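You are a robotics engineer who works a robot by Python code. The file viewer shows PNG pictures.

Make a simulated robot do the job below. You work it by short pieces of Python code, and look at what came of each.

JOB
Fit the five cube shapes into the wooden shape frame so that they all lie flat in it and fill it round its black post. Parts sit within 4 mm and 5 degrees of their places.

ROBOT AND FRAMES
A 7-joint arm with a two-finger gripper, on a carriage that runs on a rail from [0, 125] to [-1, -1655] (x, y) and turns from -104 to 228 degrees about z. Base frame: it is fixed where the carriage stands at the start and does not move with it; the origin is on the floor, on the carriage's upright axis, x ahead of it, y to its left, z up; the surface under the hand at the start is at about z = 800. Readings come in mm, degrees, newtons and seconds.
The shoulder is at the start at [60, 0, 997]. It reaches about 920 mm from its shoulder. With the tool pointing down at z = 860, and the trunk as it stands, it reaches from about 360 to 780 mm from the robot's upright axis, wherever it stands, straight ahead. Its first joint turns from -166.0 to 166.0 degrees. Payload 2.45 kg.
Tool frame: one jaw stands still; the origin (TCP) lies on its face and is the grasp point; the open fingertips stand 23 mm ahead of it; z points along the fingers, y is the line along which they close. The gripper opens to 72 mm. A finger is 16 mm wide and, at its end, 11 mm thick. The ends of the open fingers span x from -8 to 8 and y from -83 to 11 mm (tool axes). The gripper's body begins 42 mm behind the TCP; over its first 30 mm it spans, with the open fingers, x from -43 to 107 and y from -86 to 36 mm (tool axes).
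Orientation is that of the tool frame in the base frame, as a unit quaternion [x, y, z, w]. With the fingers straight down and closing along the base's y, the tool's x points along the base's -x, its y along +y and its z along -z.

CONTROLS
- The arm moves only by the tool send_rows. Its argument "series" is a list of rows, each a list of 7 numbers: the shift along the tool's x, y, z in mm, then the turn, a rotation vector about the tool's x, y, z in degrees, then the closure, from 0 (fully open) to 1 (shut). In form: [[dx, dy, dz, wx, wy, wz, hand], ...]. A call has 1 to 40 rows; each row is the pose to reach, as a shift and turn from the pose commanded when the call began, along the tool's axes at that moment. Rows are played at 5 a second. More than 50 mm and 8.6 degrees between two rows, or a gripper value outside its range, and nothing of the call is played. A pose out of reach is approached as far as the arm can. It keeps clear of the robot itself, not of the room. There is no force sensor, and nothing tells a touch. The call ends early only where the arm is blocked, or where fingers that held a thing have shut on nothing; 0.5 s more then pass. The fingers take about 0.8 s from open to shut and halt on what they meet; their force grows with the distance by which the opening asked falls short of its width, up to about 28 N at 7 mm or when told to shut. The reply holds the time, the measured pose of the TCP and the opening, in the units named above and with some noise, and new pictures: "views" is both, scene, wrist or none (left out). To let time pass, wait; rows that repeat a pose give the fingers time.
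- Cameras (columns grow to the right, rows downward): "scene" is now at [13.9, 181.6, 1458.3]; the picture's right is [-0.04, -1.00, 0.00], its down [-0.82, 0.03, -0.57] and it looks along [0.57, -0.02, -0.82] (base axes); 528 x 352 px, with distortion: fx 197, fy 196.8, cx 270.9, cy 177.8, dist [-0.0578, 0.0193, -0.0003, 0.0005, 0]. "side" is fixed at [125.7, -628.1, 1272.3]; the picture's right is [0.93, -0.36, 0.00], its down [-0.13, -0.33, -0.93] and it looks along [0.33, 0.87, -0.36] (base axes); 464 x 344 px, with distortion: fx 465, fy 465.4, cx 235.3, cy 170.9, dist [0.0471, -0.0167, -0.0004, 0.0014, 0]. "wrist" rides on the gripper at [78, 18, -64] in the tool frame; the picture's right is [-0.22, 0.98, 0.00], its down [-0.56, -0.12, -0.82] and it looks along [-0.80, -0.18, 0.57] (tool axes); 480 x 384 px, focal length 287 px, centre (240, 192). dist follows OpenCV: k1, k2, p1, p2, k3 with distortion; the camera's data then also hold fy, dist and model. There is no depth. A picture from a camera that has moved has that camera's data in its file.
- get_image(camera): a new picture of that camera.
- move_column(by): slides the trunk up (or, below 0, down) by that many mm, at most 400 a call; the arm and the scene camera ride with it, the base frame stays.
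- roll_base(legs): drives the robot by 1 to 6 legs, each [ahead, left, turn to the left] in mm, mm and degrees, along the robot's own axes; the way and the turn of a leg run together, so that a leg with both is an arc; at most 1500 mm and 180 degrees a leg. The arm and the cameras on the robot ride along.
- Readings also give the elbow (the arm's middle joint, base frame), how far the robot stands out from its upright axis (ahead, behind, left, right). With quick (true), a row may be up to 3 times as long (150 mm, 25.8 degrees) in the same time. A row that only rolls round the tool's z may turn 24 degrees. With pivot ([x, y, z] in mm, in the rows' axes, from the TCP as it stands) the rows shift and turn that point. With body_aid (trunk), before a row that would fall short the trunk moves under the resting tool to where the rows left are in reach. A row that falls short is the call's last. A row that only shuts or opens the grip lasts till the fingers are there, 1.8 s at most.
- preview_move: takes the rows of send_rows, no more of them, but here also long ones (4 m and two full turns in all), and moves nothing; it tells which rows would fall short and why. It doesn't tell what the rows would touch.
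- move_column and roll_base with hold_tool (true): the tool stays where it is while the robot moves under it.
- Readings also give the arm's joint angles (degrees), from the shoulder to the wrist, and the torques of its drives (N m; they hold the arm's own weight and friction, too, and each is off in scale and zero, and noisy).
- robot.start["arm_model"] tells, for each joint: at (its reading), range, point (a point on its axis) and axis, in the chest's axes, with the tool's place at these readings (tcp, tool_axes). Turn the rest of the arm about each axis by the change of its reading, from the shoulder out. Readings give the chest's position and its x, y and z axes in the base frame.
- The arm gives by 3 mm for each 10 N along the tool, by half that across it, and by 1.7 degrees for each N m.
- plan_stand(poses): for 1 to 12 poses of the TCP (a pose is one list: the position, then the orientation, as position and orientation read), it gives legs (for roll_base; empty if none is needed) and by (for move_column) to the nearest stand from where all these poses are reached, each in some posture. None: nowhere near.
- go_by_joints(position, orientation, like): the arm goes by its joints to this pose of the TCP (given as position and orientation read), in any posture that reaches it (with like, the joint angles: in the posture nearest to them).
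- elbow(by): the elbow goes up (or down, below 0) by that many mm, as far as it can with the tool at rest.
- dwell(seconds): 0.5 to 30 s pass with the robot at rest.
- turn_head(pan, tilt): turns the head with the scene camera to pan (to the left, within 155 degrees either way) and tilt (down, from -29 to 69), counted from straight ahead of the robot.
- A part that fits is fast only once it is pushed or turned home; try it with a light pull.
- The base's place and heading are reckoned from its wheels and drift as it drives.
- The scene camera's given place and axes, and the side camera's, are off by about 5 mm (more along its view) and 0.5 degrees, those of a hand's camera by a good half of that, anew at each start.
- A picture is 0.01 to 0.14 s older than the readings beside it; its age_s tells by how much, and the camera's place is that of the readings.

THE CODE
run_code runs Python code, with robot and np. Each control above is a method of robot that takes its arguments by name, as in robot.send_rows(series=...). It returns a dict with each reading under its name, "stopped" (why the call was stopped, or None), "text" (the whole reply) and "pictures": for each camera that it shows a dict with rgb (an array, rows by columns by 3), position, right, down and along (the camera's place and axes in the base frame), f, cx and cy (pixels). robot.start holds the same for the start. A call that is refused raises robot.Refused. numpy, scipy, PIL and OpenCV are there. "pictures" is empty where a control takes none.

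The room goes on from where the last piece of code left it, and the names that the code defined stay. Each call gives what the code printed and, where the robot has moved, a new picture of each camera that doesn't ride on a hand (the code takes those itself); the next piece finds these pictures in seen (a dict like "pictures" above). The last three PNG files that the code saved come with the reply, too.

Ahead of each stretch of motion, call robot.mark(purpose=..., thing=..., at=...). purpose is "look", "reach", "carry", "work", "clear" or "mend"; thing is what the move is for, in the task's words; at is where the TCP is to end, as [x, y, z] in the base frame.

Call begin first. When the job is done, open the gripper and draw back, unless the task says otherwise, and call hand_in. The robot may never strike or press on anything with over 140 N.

Request:
begin()

```text
The code runs in /workdir/runs/start0.
time_s: 0.0
position: [432.6, -172.6, 1135.1]
orientation: [-0.001, 1.0, 0.0, 0.001]
finger_gap: 72.0
joint angles: [10.4, 8.2, -16.5, 102.5, -21.2, 82.5, -51.2]
joint torques: [0.04, -8.84, -0.44, -6.09, -0.1, 0.04, 0.17]
elbow: [151.1, -24.4, 1396.2]
trunk travel left (down, up): [-480.0, 110.0]
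robot x, y, heading: [3.2, 0.3, 0.1]
stands out: [497.0, 228.0, 335.0, 1865.0]
chest position: [0.4, 0.9, 997.1]
chest axes: [[1.0, 0.0, 0.0], [0.0, 1.0, 0.0], [0.0, 0.0, 1.0]]
head pan, tilt: [-2.3, 55.2]
at 0 s; pictures: scene, side
```

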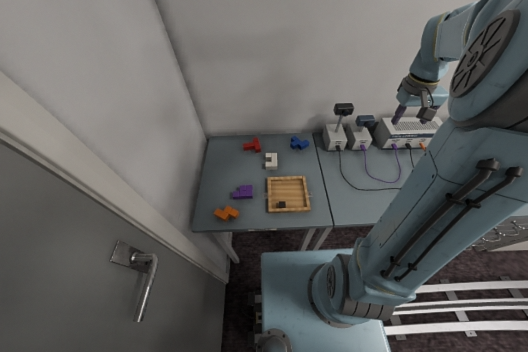

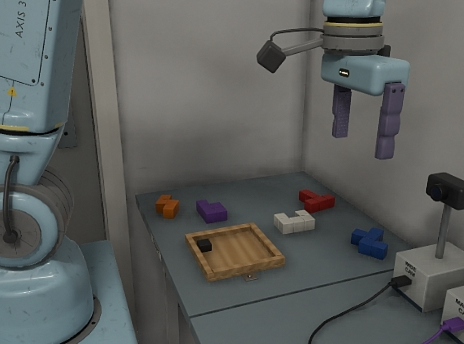

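```python
from PIL import Image
import cv2
print(robot.start.keys())
for k,v in robot.start.items():
    if k!='pictures': print(k,v)
P=robot.start['pictures']
for k,p in P.items():
    print(k,{a:b for a,b in p.items() if a!='rgb'})
def save(p,name,box=None,s=4):
    im=Image.fromarray(p['rgb'] if isinstance(p,dict) else p)
    if box: im=im.crop(box)
    im=im.resize((int(im.width*s),int(im.height*s)),Image.BICUBIC); im.save(name)
save(P['scene'],'a.png',(190,120,340,240),7)
save(P['side'],'b.png',(130,160,420,310),4)
w=robot.get_image(camera='wrist')
print(w['text'])
save(w['pictures']['wrist'],'c.png',None,2)
```

```text
dict_keys(['stopped', 'text', 'time_s', 'position', 'orientation', 'finger_gap', 'joint angles', 'joint torques', 'elbow', 'trunk travel left (down, up)', 'robot x, y, heading', 'stands out', 'chest position', 'chest axes', 'head pan, tilt', 'pictures', 'arm_model'])
stopped None
text time_s: 0.0
position: [432.6, -172.6, 1135.1]
orientation: [-0.001, 1.0, 0.0, 0.001]
finger_gap: 72.0
joint angles: [10.4, 8.2, -16.5, 102.5, -21.2, 82.5, -51.2]
joint torques: [0.04, -8.84, -0.44, -6.09, -0.1, 0.04, 0.17]
elbow: [151.1, -24.4, 1396.2]
trunk travel left (down, up): [-480.0, 110.0]
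robot x, y, heading: [3.2, 0.3, 0.1]
stands out: [497.0, 228.0, 335.0, 1865.0]
chest position: [0.4, 0.9, 997.1]
chest axes: [[1.0, 0.0, 0.0], [0.0, 1.0, 0.0], [0.0, 0.0, 1.0]]
head pan, tilt: [-2.3, 55.2]
time_s 0.0
position [432.6, -172.6, 1135.1]
orientation [-0.001, 1.0, 0.0, 0.001]
finger_gap 72.0
joint angles [10.4, 8.2, -16.5, 102.5, -21.2, 82.5, -51.2]
joint torques [0.04, -8.84, -0.44, -6.09, -0.1, 0.04, 0.17]
elbow [151.1, -24.4, 1396.2]
trunk travel left (down, up) [-480.0, 110.0]
robot x, y, heading [3.2, 0.3, 0.1]
stands out [497.0, 228.0, 335.0, 1865.0]
chest position [0.4, 0.9, 997.1]
chest axes [[1.0, 0.0, 0.0], [0.0, 1.0, 0.0], [0.0, 0.0, 1.0]]
head pan, tilt [-2.3, 55.2]
arm_model {'at': [10.37, 8.19, -16.46, 102.53, -21.2, 82.48, -51.21], 'range': [[-164.0, 164.0], [-84.0, 118.0], [-147.0, 147.0], [2.0, 147.0], [-164.0, 164.0], [-164.0, 164.0], [-172.0, 172.0]], 'point': [[60.0, 0.0, -168.4], [60.0, 0.0, 0.0], [77.1, -3.1, 120.5], [150.7, -27.6, 396.5], [249.5, -77.3, 396.2], [432.7, -172.8, 319.5], [432.7, -172.8, 249.5]], 'axis': [[0.0, 0.0, -1.0], [0.1801, 0.9837, 0.0], [0.1402, -0.0256, 0.9898], [0.4485, 0.8928, -0.0404], [0.8312, -0.4333, -0.3482], [0.6751, 0.5425, -0.5], [0.0002, 0.0, -1.0]], 'slides': [False, False, False, False, False, False, False], 'tcp': [432.7, -172.8, 137.9], 'tool_axes': [[-1.0, 0.0, -0.0002], [0.0, 1.0, 0.0], [0.0002, 0.0, -1.0]]}
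scene {'position': array([  13.9,  181.6, 1458.3]), 'right': array([-0.0404, -0.9992,  0.    ]), 'down': array([-0.8201,  0.0331, -0.5713]), 'along': array([ 0.5708, -0.023 , -0.8208]), 'f': 197.0, 'cx': 270.9, 'cy': 177.8, 'fy': 196.8, 'dist': array([-0.0578,  0.0193, -0.0003,  0.0005,  0.    ]), 'model': 'radial', 'age_s': 0.033}
wrist {'position': array([ 355.2, -156. , 1200.2]), 'right': array([2.171e-01, 9.761e-01, 7.000e-04]), 'down': array([ 0.5583, -0.1247,  0.8203]), 'along': array([ 0.8007, -0.1777, -0.572 ]), 'f': 287.0, 'cx': 240.0, 'cy': 192.0, 'age_s': 0.049}
side {'position': array([ 125.7, -628.1, 1272.3]), 'right': array([ 0.9342, -0.3568,  0.    ]), 'down': array([-0.1277, -0.3344, -0.9337]), 'along': array([ 0.3332,  0.8723, -0.358 ]), 'f': 465.0, 'cx': 235.3, 'cy': 170.9, 'fy': 465.4, 'dist': array([ 0.0471, -0.0167, -0.0004,  0.0014,  0.    ]), 'model': 'radial', 'age_s': 0.05}
taken
at 0 s; pictures: a.png, b.png, c.png
```

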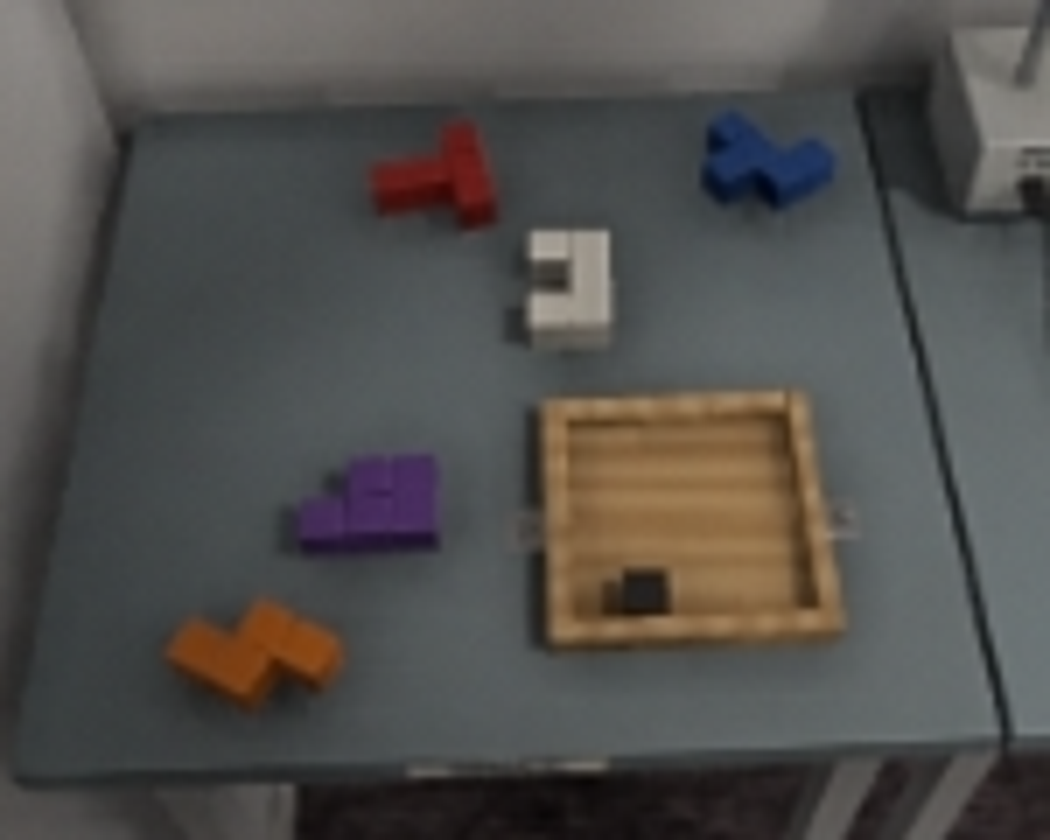

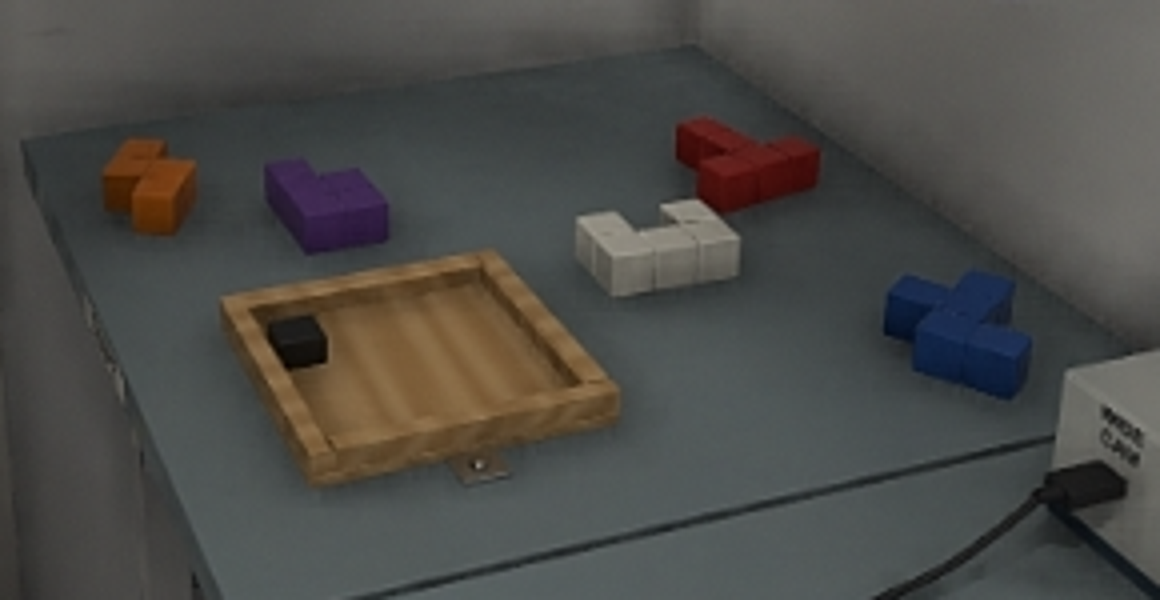

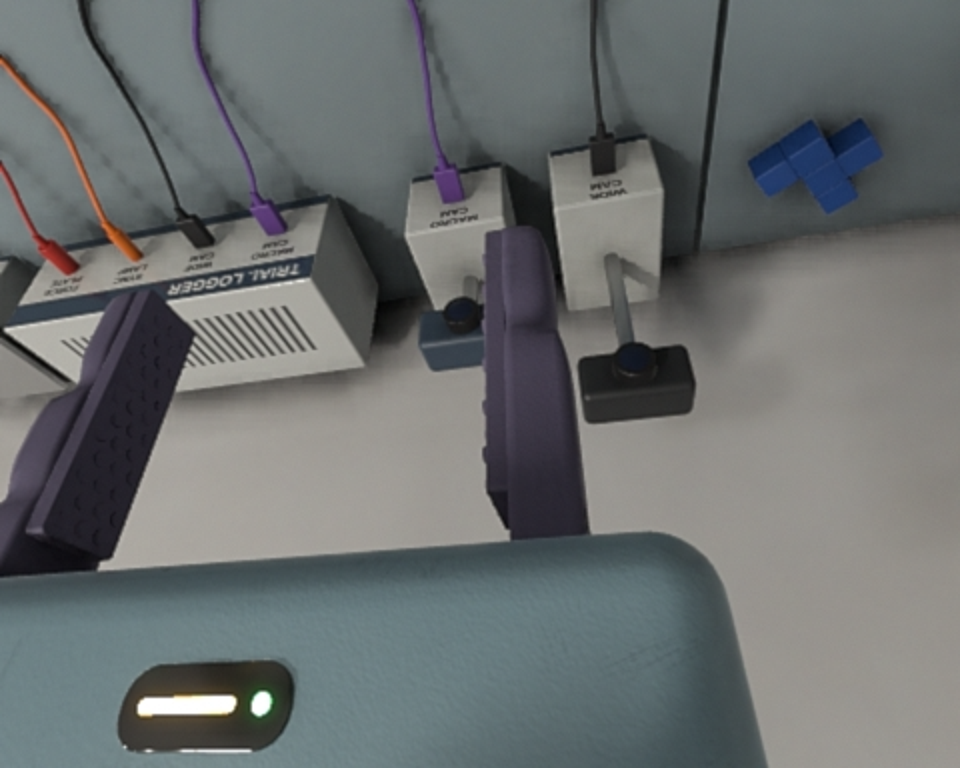

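```python
from scipy.spatial.transform import Rotation as Rot
from scipy.optimize import least_squares
def avg(cam,n=12):
    ps=[robot.get_image(camera=cam)['pictures'][cam] for i in range(n)]
    p=dict(ps[0]); p['rgbf']=np.mean([q['rgb'].astype(float) for q in ps],0); p['rgb']=p['rgbf'].round().astype(np.uint8)
    for k in ['position','right','down','along']: p[k]=np.mean([q[k] for q in ps],0)
    return p
def KD(p):
    return np.array([[p['f'],0,p['cx']],[0,p.get('fy',p['f']),p['cy']],[0,0,1.]]), np.array(p.get('dist',np.zeros(5)),float)
def Rm(p):
    R=np.array([p['right'],p['down'],p['along']]); u,s,v=np.linalg.svd(R); return u@v
def proj(p,X):
    X=np.atleast_2d(X).astype(float); K,D=KD(p)
    c=(X-p['position'])@Rm(p).T
    x=c[:,0]/c[:,2];y=c[:,1]/c[:,2];r=x*x+y*y
    k=1+D[0]*r+D[1]*r*r+D[4]*r**3
    xd=x*k+2*D[2]*x*y+D[3]*(r+2*x*x); yd=y*k+D[2]*(r+2*y*y)+2*D[3]*x*y
    return np.c_[K[0,0]*xd+K[0,2],K[1,1]*yd+K[1,2]]
def ray(p,uv):
    K,D=KD(p); n=cv2.undistortPoints(np.array(uv,float).reshape(-1,1,2),K,D).reshape(-1,2)
    return np.c_[n,np.ones(len(n))]@Rm(p)
def back(p,uv,z):
    d=ray(p,uv); return p['position']+d*((z-p['position'][2])/d[:,2])[:,None]
def tri(obs):
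    A=np.zeros((3,3));b=np.zeros(3)
    for p,uv in obs:
        d=ray(p,uv)[0];d/=np.linalg.norm(d);M=np.eye(3)-np.outer(d,d);A+=M;b+=M@p['position']
    X=np.linalg.solve(A,b); return X,[ (proj(p,X)[0]-uv).round(1) for p,uv in obs]
def ortho(p,z,x0,x1,y0,y1,s=2):
    xs=np.arange(x1,x0,-1/s);ys=np.arange(y1,y0,-1/s)
    Y,X=np.meshgrid(ys,xs)
    uv=proj(p,np.c_[X.ravel(),Y.ravel(),np.full(X.size,z)]).astype(np.float32)
    return cv2.remap(p['rgb'],uv[:,0].reshape(X.shape),uv[:,1].reshape(X.shape),cv2.INTER_CUBIC)
sc0=avg('scene');sd0=avg('side');w0=avg('wrist',6)
A=lambda x,y:np.array([190+(x+.5)/7-.5,120+(y+.5)/7-.5]); B=lambda x,y:np.array([130+(x+.5)/4-.5,160+(y+.5)/4-.5])
for n,a,b in [('fr nearleft',(549,636),(220,298)),('fr nearright',(845,627),(308,463)),('fr farright',(805,391),(620,387)),('fr farleft',(541,399),(495,251)),('U',(611,229),(740,237)),('U2',(612,321),(611,262)),('P',(437,455),(388,208)),('P2',(437,533),(307,218))]:
    print(n,tri([(sc0,A(*a)),(sd0,B(*b))]))
save(sc0,'a.png',(190,120,340,240),7)
save(sd0,'b.png',(130,160,420,310),4)
Image.fromarray(ortho(sc0,822,300,750,-20,400,2.5)).save('c.png')
```

```text
fr nearleft (array([322.13438157, 179.70865455, 818.4003514 ]), [array([-0.1, -1. ]), array([-1.6,  1. ])])
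fr nearright (array([320.75473623,  27.90884921, 816.88191768]), [array([-0.1, -0.8]), array([-1.5,  1. ])])
fr farright (array([468.9387461 ,  28.46210748, 820.55780484]), [array([ 0. , -1.1]), array([-1.9,  1.6])])
fr farleft (array([471.61552158, 179.3221737 , 816.73834239]), [array([-0., -1.]), array([-1.5,  1.2])])
U (array([591.5901156 , 132.40479841, 825.67605826]), [array([ 0. , -0.9]), array([-1.3,  1.2])])
U2 (array([519.30680555, 136.05135162, 823.60084237]), [array([ 0. , -0.6]), array([-0.9,  0.8])])
P (array([432.54859527, 237.7691026 , 822.03467964]), [array([-0. , -1.1]), array([-1.5,  1.2])])
P2 (array([384.21711046, 237.0240022 , 823.80377963]), [array([-0. , -1.6]), array([-2.3,  1.6])])
at 0 s; pictures: a.png, b.png, c.png
```

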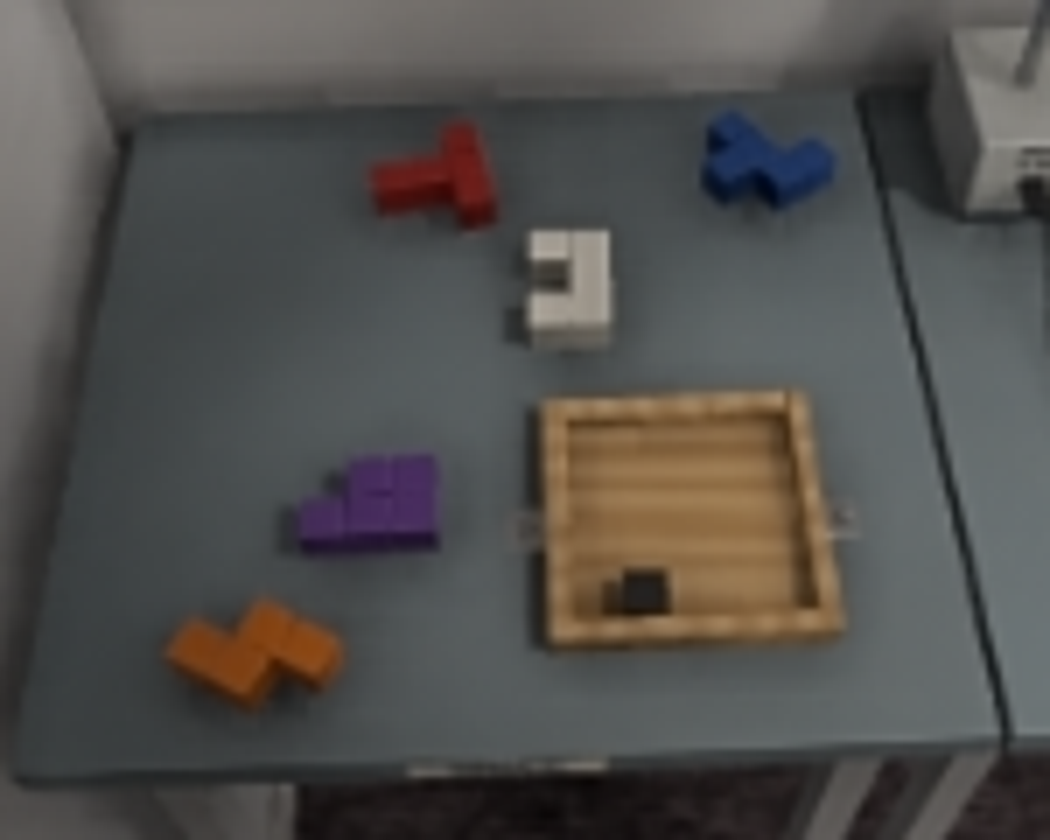

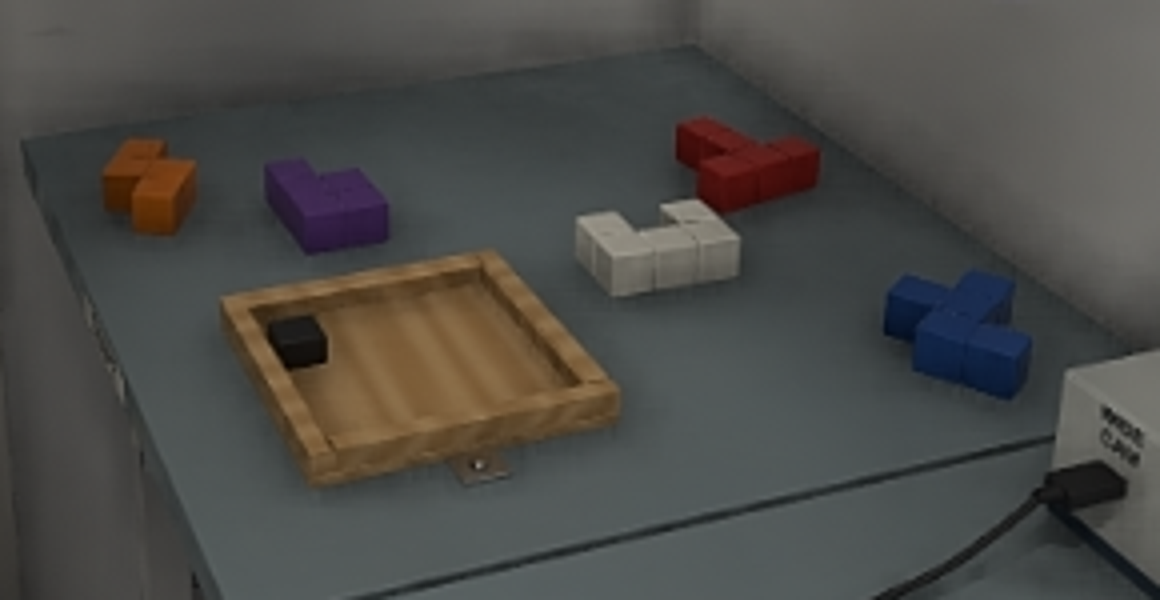

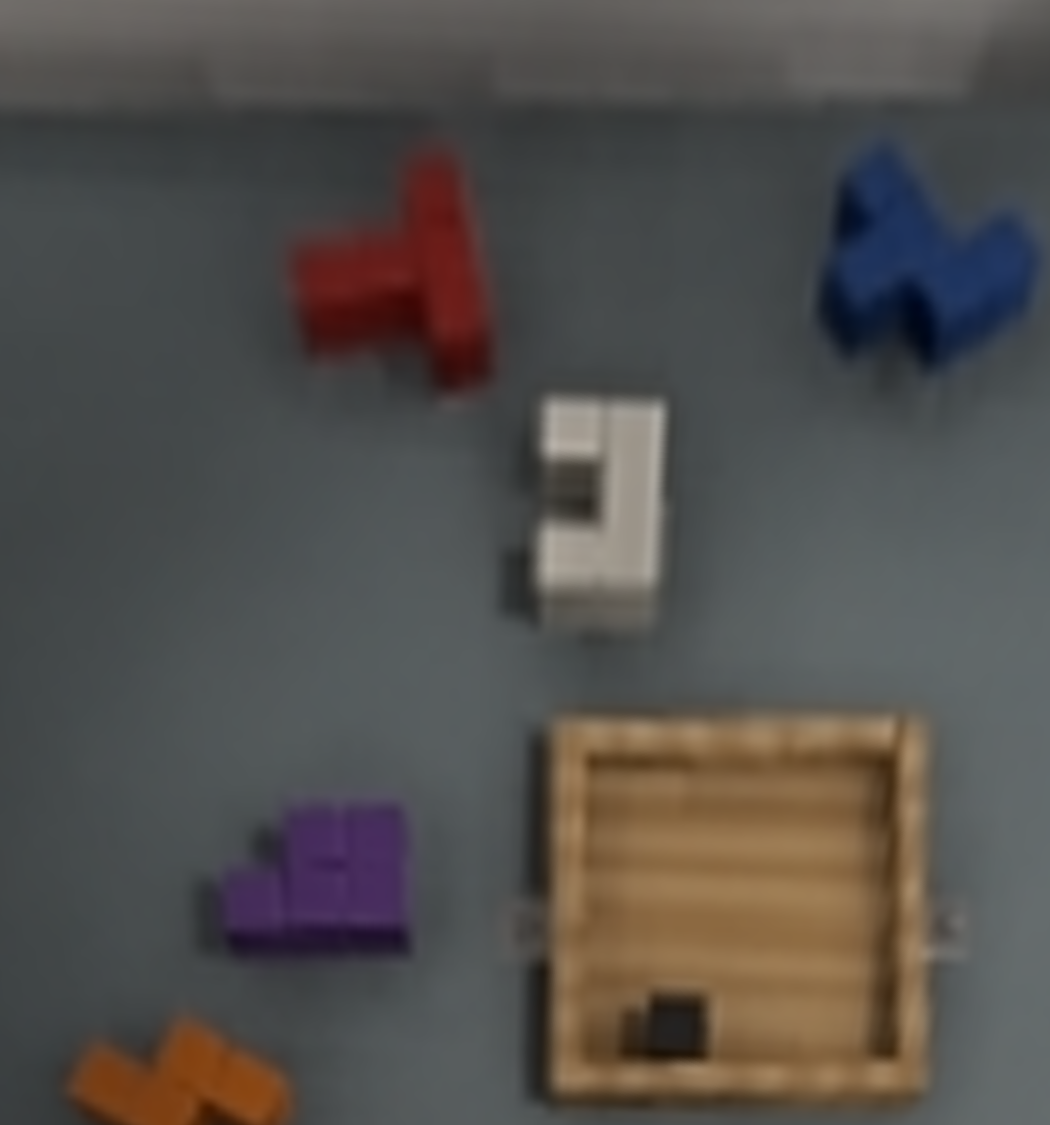

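```python
shapes={'T':[(0,2),(1,0),(1,1),(1,2),(2,2)],'U':[(0,0),(0,1),(1,1),(2,0),(2,1)],'P':[(0,1),(0,2),(1,0),(1,1),(1,2)],'S':[(0,1),(0,2),(1,0),(1,1)],'F':[(0,1),(1,1),(1,0),(2,1),(2,2)]}
def variants(c,flip):
    out=[];seen_=set()
    for f in ([0,1] if flip else [0]):
        a=[(r,-k) if f else (r,k) for r,k in c]
        for t in range(4):
            m=min(a); n=tuple(sorted((r-m[0],k-m[1]) for r,k in a))
            if n not in seen_: seen_.add(n); out.append((f,t,n))
            a=[(-k,r) for r,k in a]  # ccw
    return out
def solve(flip):
    V={k:variants(v,flip) for k,v in shapes.items()};sols=[]
    def rec(g,left,info):
        if not left: sols.append((dict(g),info));return
        e=next((r,c) for r in range(5) for c in range(5) if (r,c) not in g)
        for k in left:
            for f,t,n in V[k]:
                cs=[(e[0]+r,e[1]+c) for r,c in n]
                if all(0<=r<5 and 0<=c<5 and (r,c) not in g for r,c in cs):
                    g2=dict(g);g2.update({c:k for c in cs});rec(g2,[x for x in left if x!=k],info+[(k,f,t*90)])
    rec({(4,1):'#'},list(shapes),[]);return sols
for g,i in solve(True):
    print(i);print('\n'.join(' '.join(g[r,c] for c in range(5)) for r in range(5)))
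Image.fromarray(ortho(sc0,824,250,750,-50,450,2)).save('a.png')
Image.fromarray(ortho(sd0,824,250,750,-50,450,2)).save('b.png')
Image.fromarray(ortho(w0,824,250,750,-50,450,2)).save('c.png')
for uv in [(209,136),(192,230),(312,133),(333,225)]: print(back(sc0,uv,800))
```

```text
[('S', 0, 90), ('F', 0, 180), ('U', 0, 0), ('T', 0, 180), ('P', 0, 0)]
S F F U U
S S F F U
T S F U U
T T T P P
T # P P P
[[729.4542788  451.63721465 800.        ]]
[[261.6498715  446.12073652 800.        ]]
[[729.31570294 -47.42861655 800.        ]]
[[260.71256358 -46.7371391  800.        ]]
at 0 s; pictures: a.png, b.png, c.png
```

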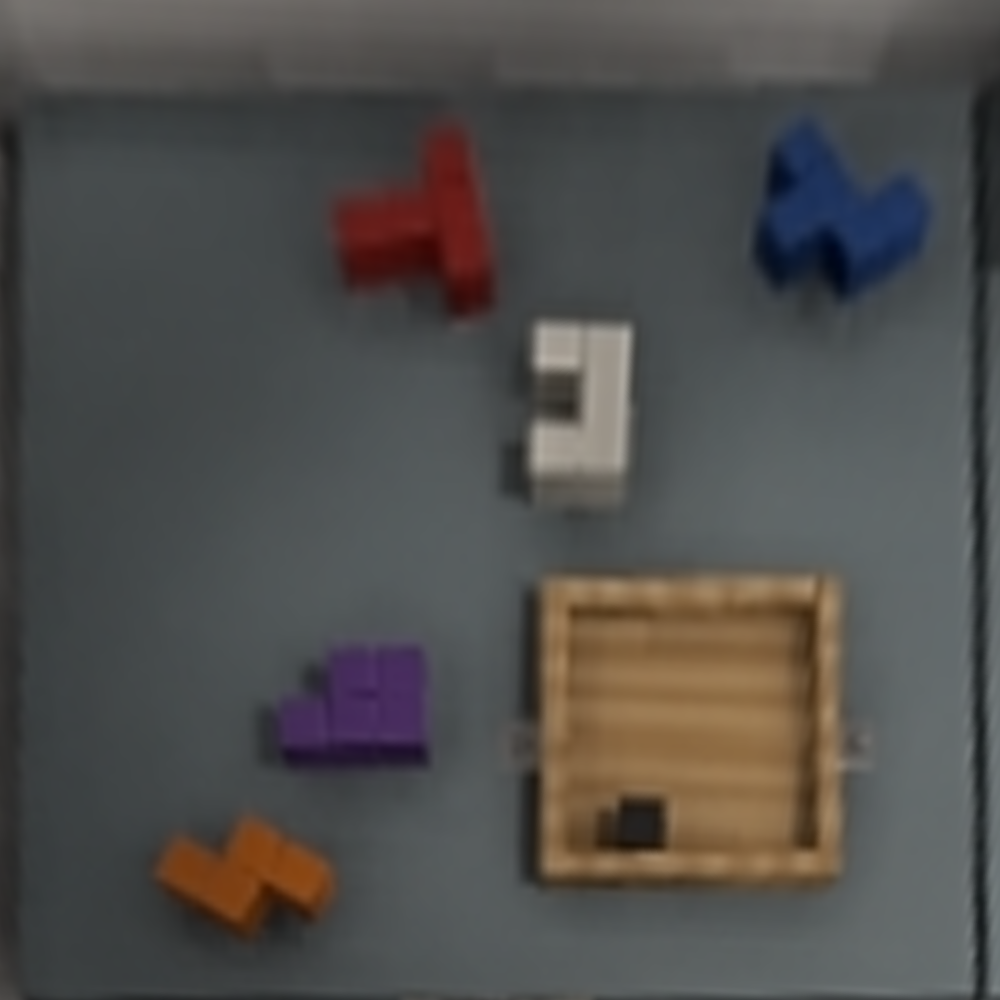

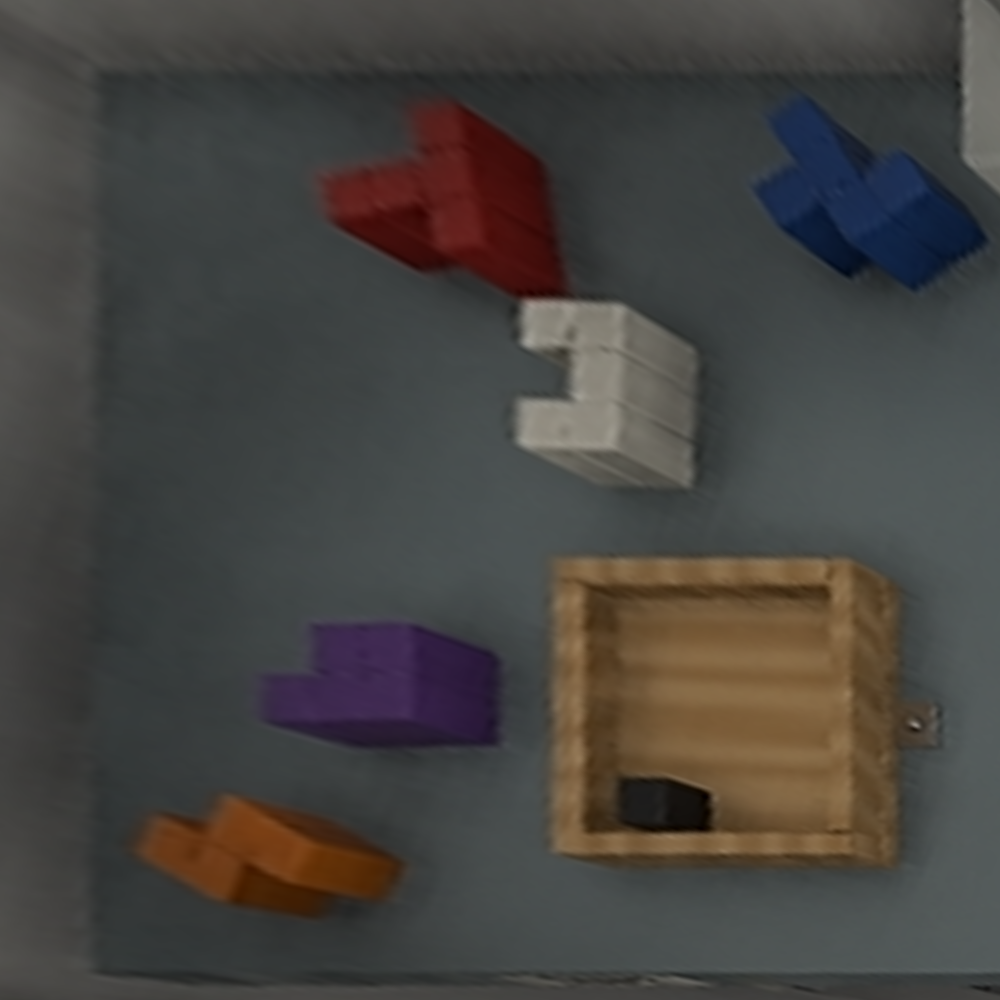

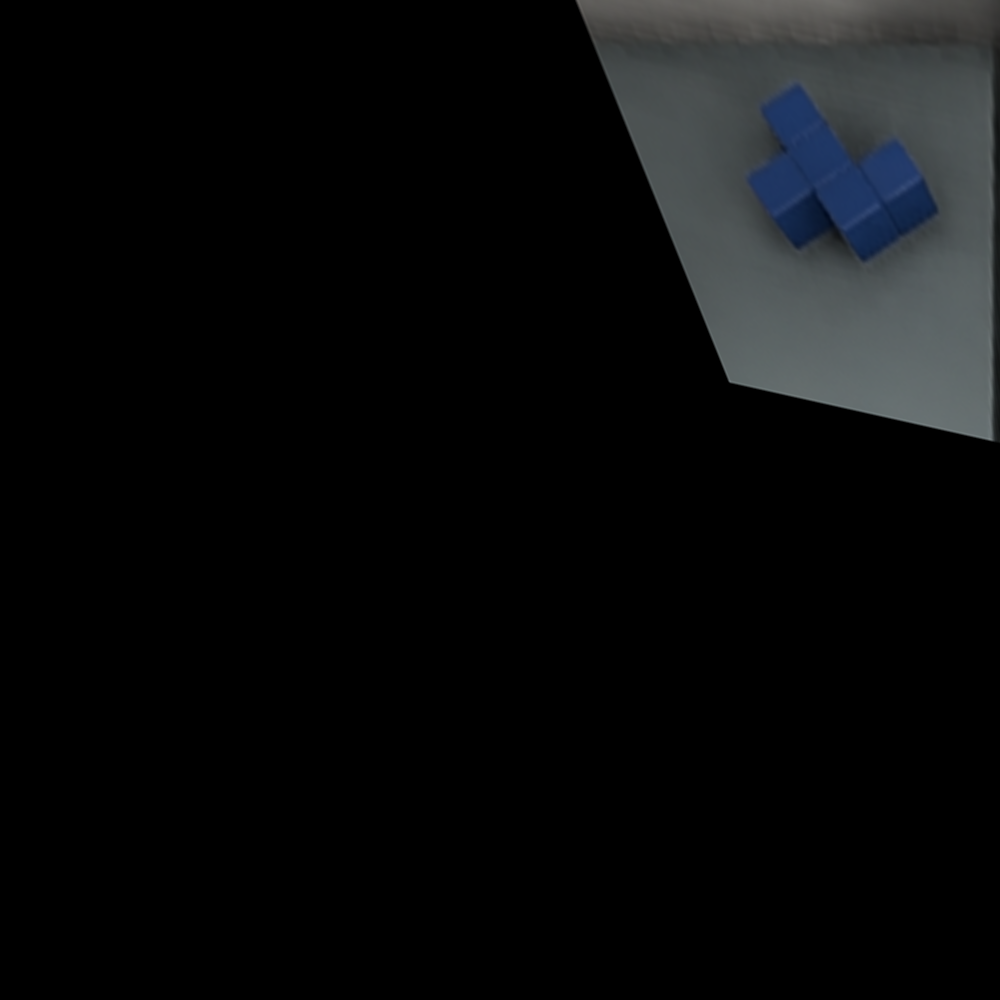

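```python
r=robot.get_image(camera='wrist');print(r.keys())
ps=[robot.get_image(camera='wrist')['pictures']['wrist'] for i in range(10)]
for k in ['position','right','down','along']: print(k,np.mean([q[k] for q in ps],0).round(4),np.std([q[k] for q in ps],0).round(4))
R0=np.diag([-1.,1,-1])
def Rz(a): return Rot.from_euler('z',a,degrees=True).as_matrix()
def Rt(psi): return Rz(psi)@R0
cmd={'p':np.array([432.7,-172.8,1135.0]),'R':R0.copy(),'h':0.}
def row(p,R,h):
    return [*(cmd['R'].T@(np.array(p,float)-cmd['p'])),*Rot.from_matrix(cmd['R'].T@R).as_rotvec(degrees=True),float(h)]
def prev(L):
    r=robot.preview_move(series=[row(p,Rt(a),0) for p,a in L]);print(r['text'])
prev([((436,274,920),-90),((436,274,840),-90),((384,79,880),-90),((384,79,843),-90),((556,158,880),0),((556,158,840),0),((421,66,843),0),((675,10,840),-57),((550,60,880),20),((434,129,843),90),((380,230,880),20),((325,330,840),-35)])
# wide cam head
C=lambda x,y:np.array([(x+.5)/2-.5,(y+.5)/2-.5])
print(tri([(w0,C(636,358)),(sc0,(345,110)),(sd0,(434,190))]))
print(tri([(w0,C(550,153)),(sd0,B(1066,371))]))
print(back(w0,[C(705,252),C(950,216)],800))
save(sc0,'a.png',(300,0,500,180),5)
save(sd0,'b.png',(240,0,464,344),3)
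```

```text
dict_keys(['stopped', 'text', 'taken', 'pictures'])
position [ 355.2 -156.  1200.2] [0. 0. 0.]
right [2.171e-01 9.761e-01 7.000e-04] [0. 0. 0.]
down [ 0.5583 -0.1247  0.8203] [0. 0. 0.]
along [ 0.8007 -0.1777 -0.572 ] [0. 0. 0.]
every row is in reach
(array([ 638.90193789, -126.23314632,  993.63481287]), [array([-1.4,  0.8]), array([-0.4,  0.7]), array([ 0.3, -1.4])])
(array([ 547.77581012, -160.35998684,  919.17301389]), [array([-0.8,  4.4]), array([-2.9,  1.4])])
[[753.13722402 -33.5504164  800.        ]
 [756.47955732 167.87375544 800.        ]]
at 0 s; pictures: scene, side, a.png, b.png
```

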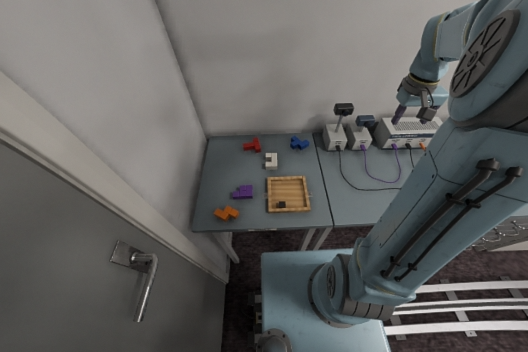

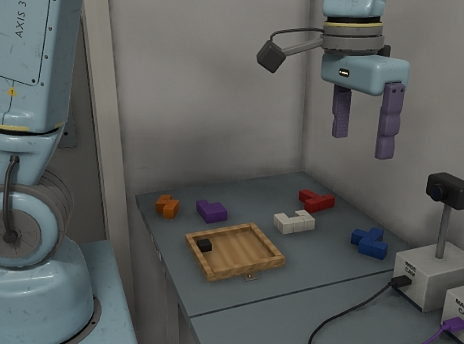

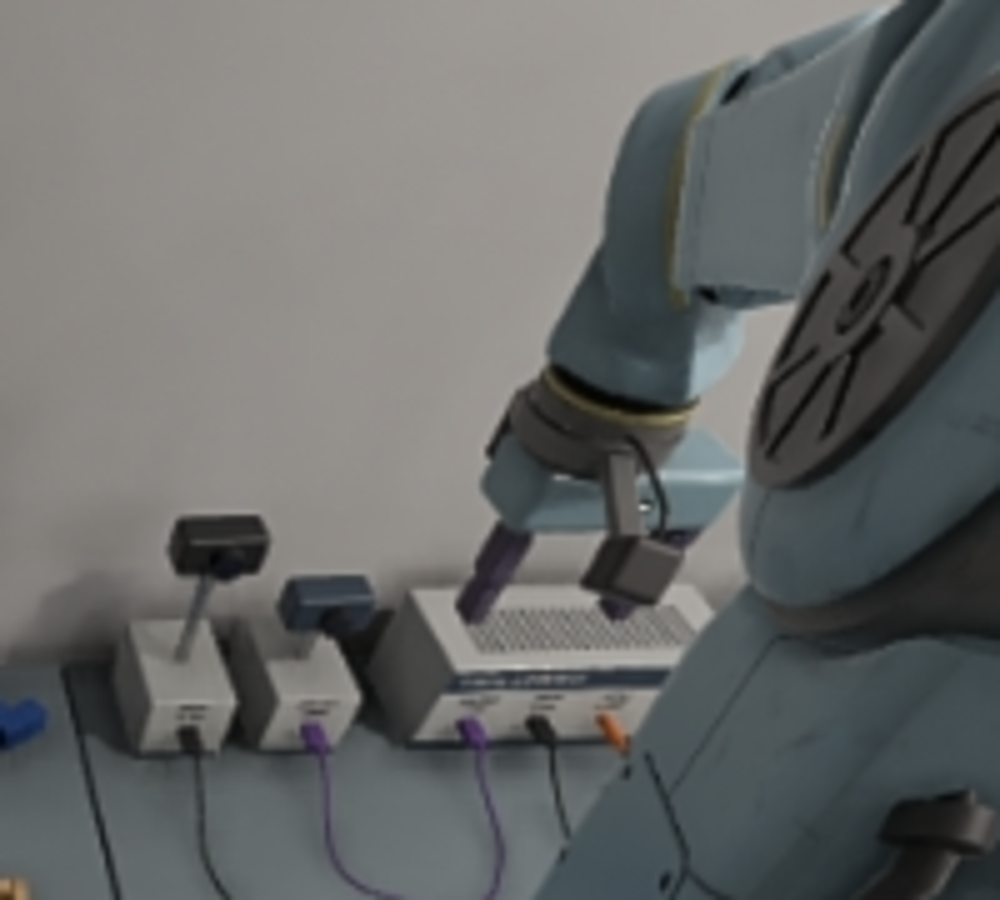

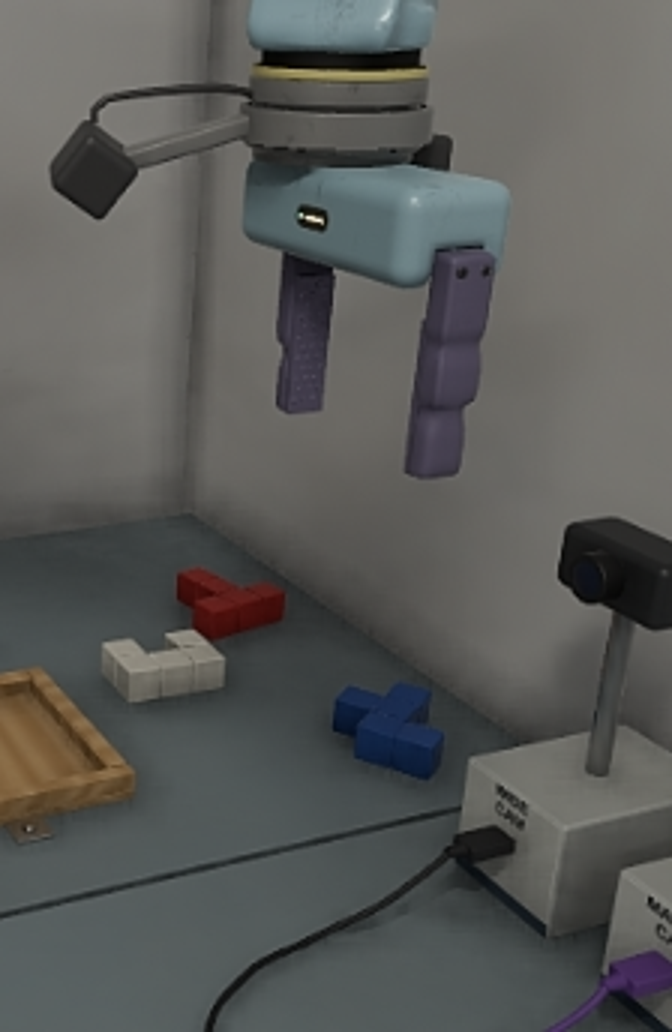

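```python
cmd['psi']=0.
LOG=[];VIEWS={'w0':w0}
w0['tp']=np.array(robot.start['position']);w0['tq']=np.array(robot.start['orientation']);w0['cp']=cmd['p'].copy();w0['cR']=cmd['R'].copy()
def send(poses,show=True):
    rows=[row(*x) for x in poses]
    r=robot.send_rows(series=rows)
    cmd['p']=np.array(poses[-1][0],float);cmd['R']=poses[-1][1];cmd['h']=poses[-1][2]
    LOG.append(r)
    Rr=Rot.from_quat(r['orientation']).as_matrix()
    if show: print('stopped',r['stopped'],'rows',len(rows),'pos',r['position'],'err',(np.array(r['position'])-cmd['p']).round(1),'rot err',Rot.from_matrix(Rr@cmd['R'].T).as_rotvec(degrees=True).round(2),'gap',r['finger_gap'],'\n q',r['joint angles'],'tau',r['joint torques'],'elbow',r['elbow'],'chest',r['chest position'])
    if r['stopped']: print(r['text'])
    return r
def path(wps,step=40,astep=8,blend=25,h=None,acc=3):
    # wps: [(x,y,z,psi)], corners rounded, eased in and out
    W=np.array([[*cmd['p'],cmd['psi']]]+[list(w) for w in wps],float)
    pts=[W[0]]
    for i in range(1,len(W)-1):
        a=W[i-1]-W[i];b=W[i+1]-W[i]
        A_=W[i]+a*min(.5,blend/max(np.linalg.norm(a[:3]),1e-6));B_=W[i]+b*min(.5,blend/max(np.linalg.norm(b[:3]),1e-6))
        for t in np.linspace(0,1,12): pts.append((1-t)**2*A_+2*t*(1-t)*W[i]+t*t*B_)
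    pts.append(W[-1]);pts=np.array(pts);d=np.diff(pts,axis=0)
    c=np.maximum(np.linalg.norm(d[:,:3],axis=1)/step,abs(d[:,3])/astep)+1e-9;s=np.r_[0,np.cumsum(c)]
    n=1
    while True:
        v=np.minimum(1,np.minimum(np.arange(1,n+1),np.arange(n,0,-1))/acc)
        if v.sum()>=s[-1]-1e-6:break
        n+=1
    u=np.cumsum(v)/v.sum()
    Q=np.array([np.interp(u*s[-1],s,pts[:,k]) for k in range(4)]).T
    hh=cmd['h'] if h is None else h
    return [(q[:3],Rt(q[3]),hh) for q in Q],W[-1,3]
def go(wps,**k):
    L,psi=path(wps,**k);r=send(L);cmd['psi']=psi;return r
def look(name,n=6):
    p=avg('wrist',n);r=LOG[-1];p['tp']=np.array(r['position']);p['tq']=np.array(r['orientation']);p['cp']=cmd['p'].copy();p['cR']=cmd['R'].copy();p['gap']=r['finger_gap'];VIEWS[name]=p;return p
robot.mark(purpose='reach',thing='purple P cube shape',at=[438,274,840])
go([(436,215,1060,-84),(440,262,945,-90)],blend=70)
w=look('P1');save(w,'a.png',None,2.5)
print(w['cR'].T@(w['position']-w['tp']))
```

```text
stopped None rows 16 pos [439.9, 262.6, 945.2] err [-0.1  0.6  0.2] rot err [-0.08  0.41 -0.16] gap 72.0 
 q [-35.6, 26.8, -1.1, 111.2, -12.0, 49.1, 111.1] tau [0.78, -12.89, 0.38, -4.6, 0.07, 0.25, 0.12] elbow [237.4, 126.1, 1341.0] chest [0.4, 0.9, 997.1]
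[ 78.9  18.3 -64.3]
at 4 s; pictures: scene, side, a.png
```

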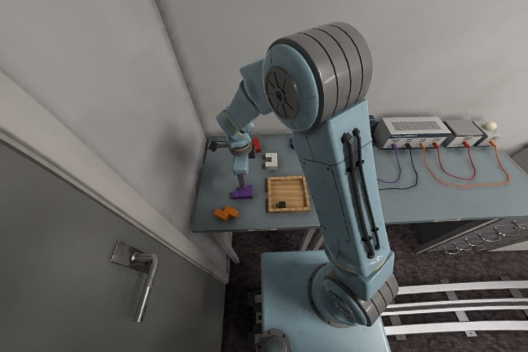

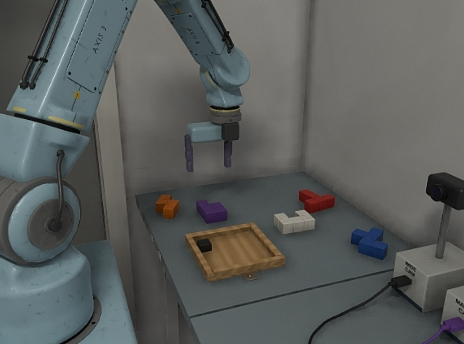

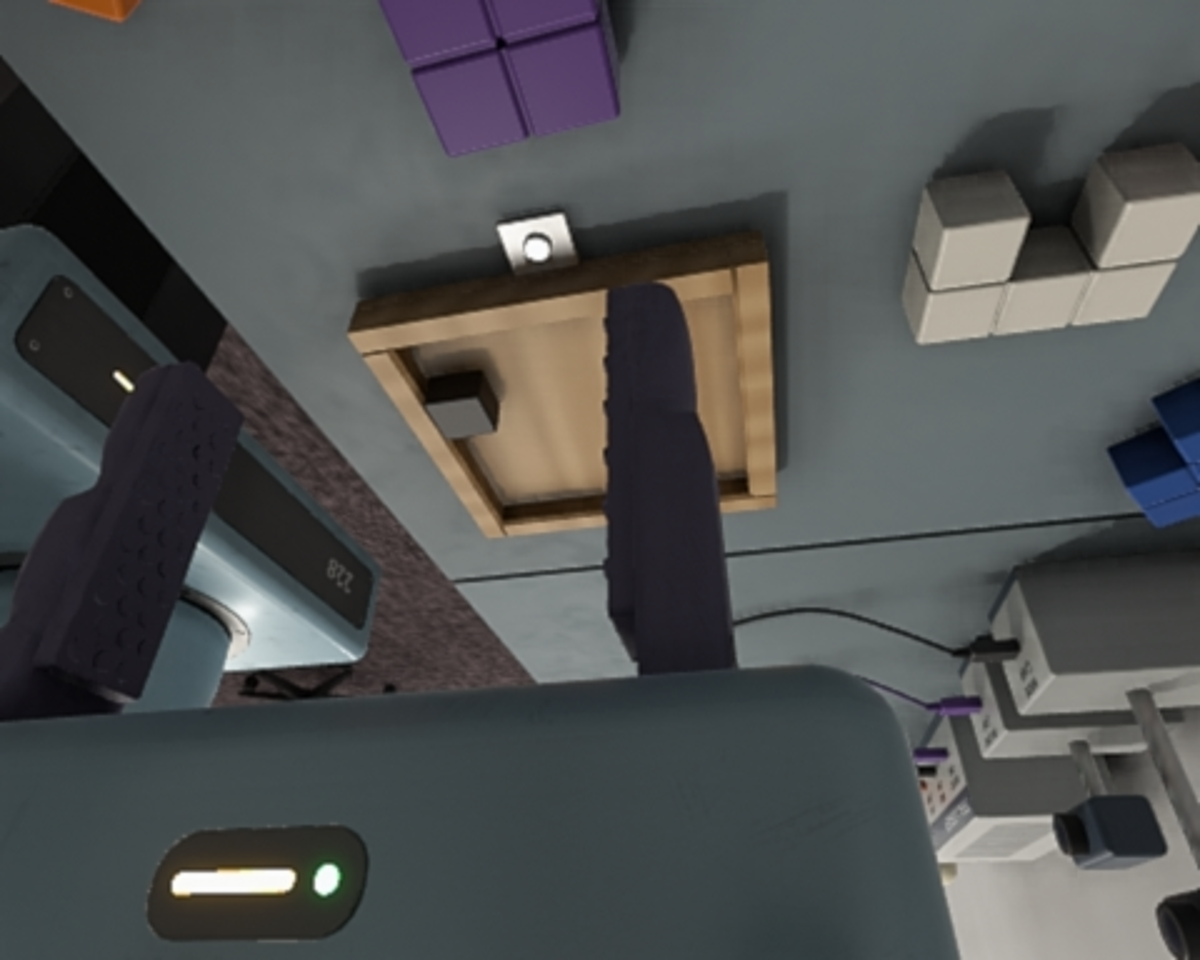

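```python
for n,v in VIEWS.items():
    Rr=Rot.from_quat(v['tq']).as_matrix()
    print(n,'rel meas',(Rr.T@(v['position']-v['tp'])).round(2),'rel cmd',(v['cR'].T@(v['position']-v['cp'])).round(2))
    print((Rm(v)@Rr).round(4));print((Rm(v)@v['cR']).round(4))
print(LOG[-1]['text'])
Image.fromarray(ortho(w,824,290,740,-50,320,2.5)).save('a.png')
im=cv2.resize(w['rgb'],None,fx=4,fy=4,interpolation=cv2.INTER_CUBIC)
im=(255*(im/255.)**.6).astype(np.uint8)
Rr=Rot.from_quat(w['tq']).as_matrix()
for y0,y1 in [(0,11),(-83,-72)]:
    for x in (-8,8):
        for y in (y0,y1):
            uv=proj(w,w['tp']+np.array([[x,y,23],[x,y,-20],[-x,y,23],[x,y0+y1-y,23]])@Rr.T)*4+1.5
            for k in (1,2,3): cv2.line(im,tuple(uv[0].astype(int)),tuple(uv[k].astype(int)),(0,255,0),1)
Image.fromarray(im[350:1200,:1300]).save('b.png')
```

```text
w0 rel meas [ 77.24  16.75 -65.25] rel cmd [ 77.5  16.8 -65.2]
[[-2.191e-01  9.757e-01 -2.000e-04]
 [-5.597e-01 -1.258e-01 -8.191e-01]
 [-7.993e-01 -1.793e-01  5.736e-01]]
[[-2.171e-01  9.761e-01 -7.000e-04]
 [-5.583e-01 -1.247e-01 -8.202e-01]
 [-8.008e-01 -1.777e-01  5.720e-01]]
P1 rel meas [ 78.86  17.62 -64.54] rel cmd [ 79.5  18.2 -64.5]
[[-0.2164  0.9763 -0.0027]
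 [-0.5599 -0.1264 -0.8188]
 [-0.7998 -0.1757  0.574 ]]
[[-0.2192  0.9757  0.0039]
 [-0.5584 -0.1222 -0.8205]
 [-0.8001 -0.182   0.5716]]
time_s: 3.7
position: [439.9, 262.6, 945.2]
orientation: [0.708, 0.706, -0.003, -0.002]
finger_gap: 72.0
joint angles: [-35.6, 26.8, -1.1, 111.2, -12.0, 49.1, 111.1]
joint torques: [0.78, -12.89, 0.38, -4.6, 0.07, 0.25, 0.12]
elbow: [237.4, 126.1, 1341.0]
joints allow a turn about the tool's z of: [190.0, -320.0]
trunk travel left (down, up): [-480.0, 110.0]
robot x, y, heading: [3.2, 0.3, 0.1]
stands out: [500.0, 228.0, 370.0, 1865.0]
chest position: [0.4, 0.9, 997.1]
chest axes: [[1.0, 0.0, 0.0], [0.0, 1.0, 0.0001], [0.0, -0.0001, 1.0]]
head pan, tilt: [-2.3, 55.2]
at 4 s; pictures: a.png, b.png
```

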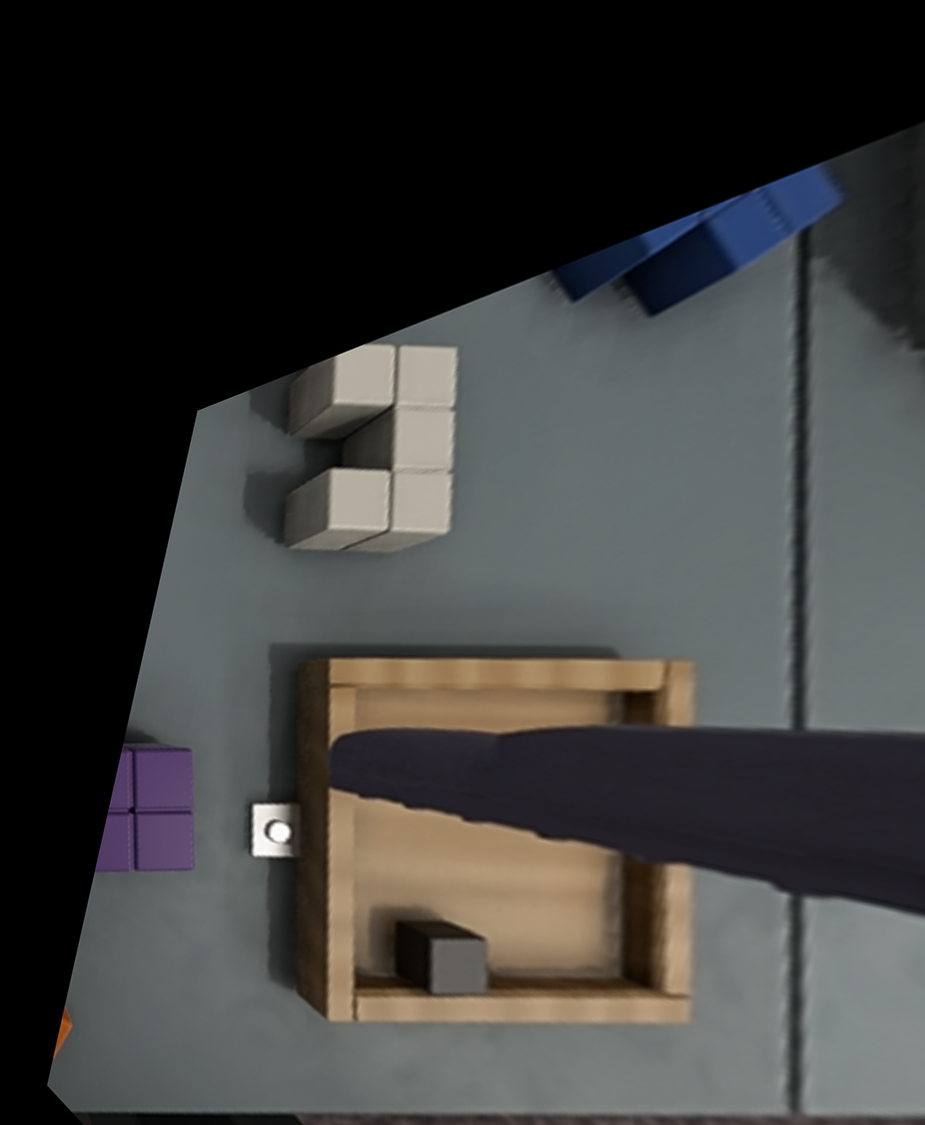

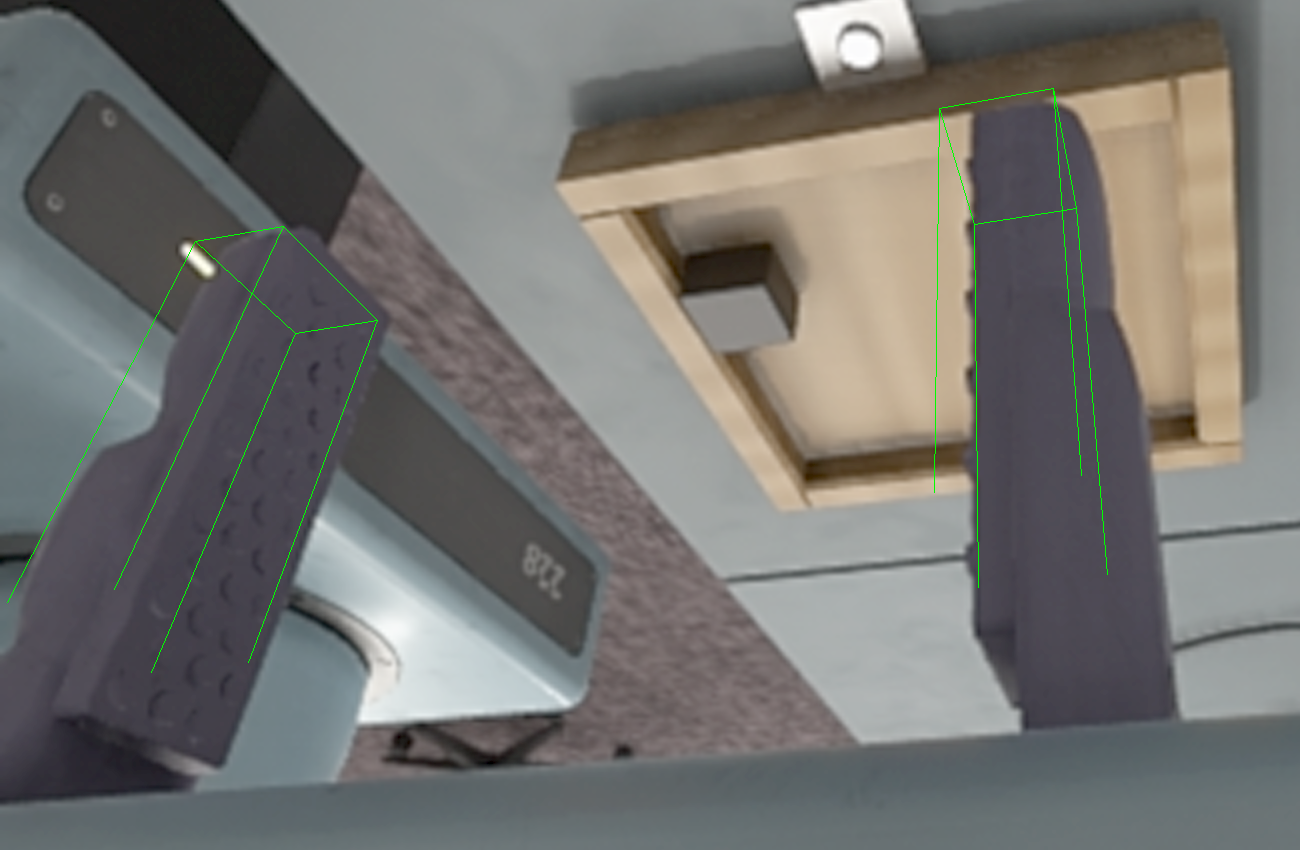

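```python
go([(442,280,862,-90)])
w=look('P2');save(w,'a.png',None,2.5)
sdP2=avg('side',8);scP2=avg('scene',8)
save(sdP2,'b.png',(140,120,300,290),6)
```

```text
stopped None rows 5 pos [442.7, 280.2, 860.6] err [ 0.7  0.2 -1.4] rot err [-0.08  0.41 -0.16] gap 72.0 
 q [-37.2, 36.7, -1.3, 111.9, -7.7, 36.7, 115.3] tau [0.44, -14.41, 0.13, -3.76, 0.16, 0.19, 0.14] elbow [278.1, 164.5, 1299.8] chest [0.6, 1.0, 997.1]
at 5 s; pictures: scene, side, a.png, b.png
```

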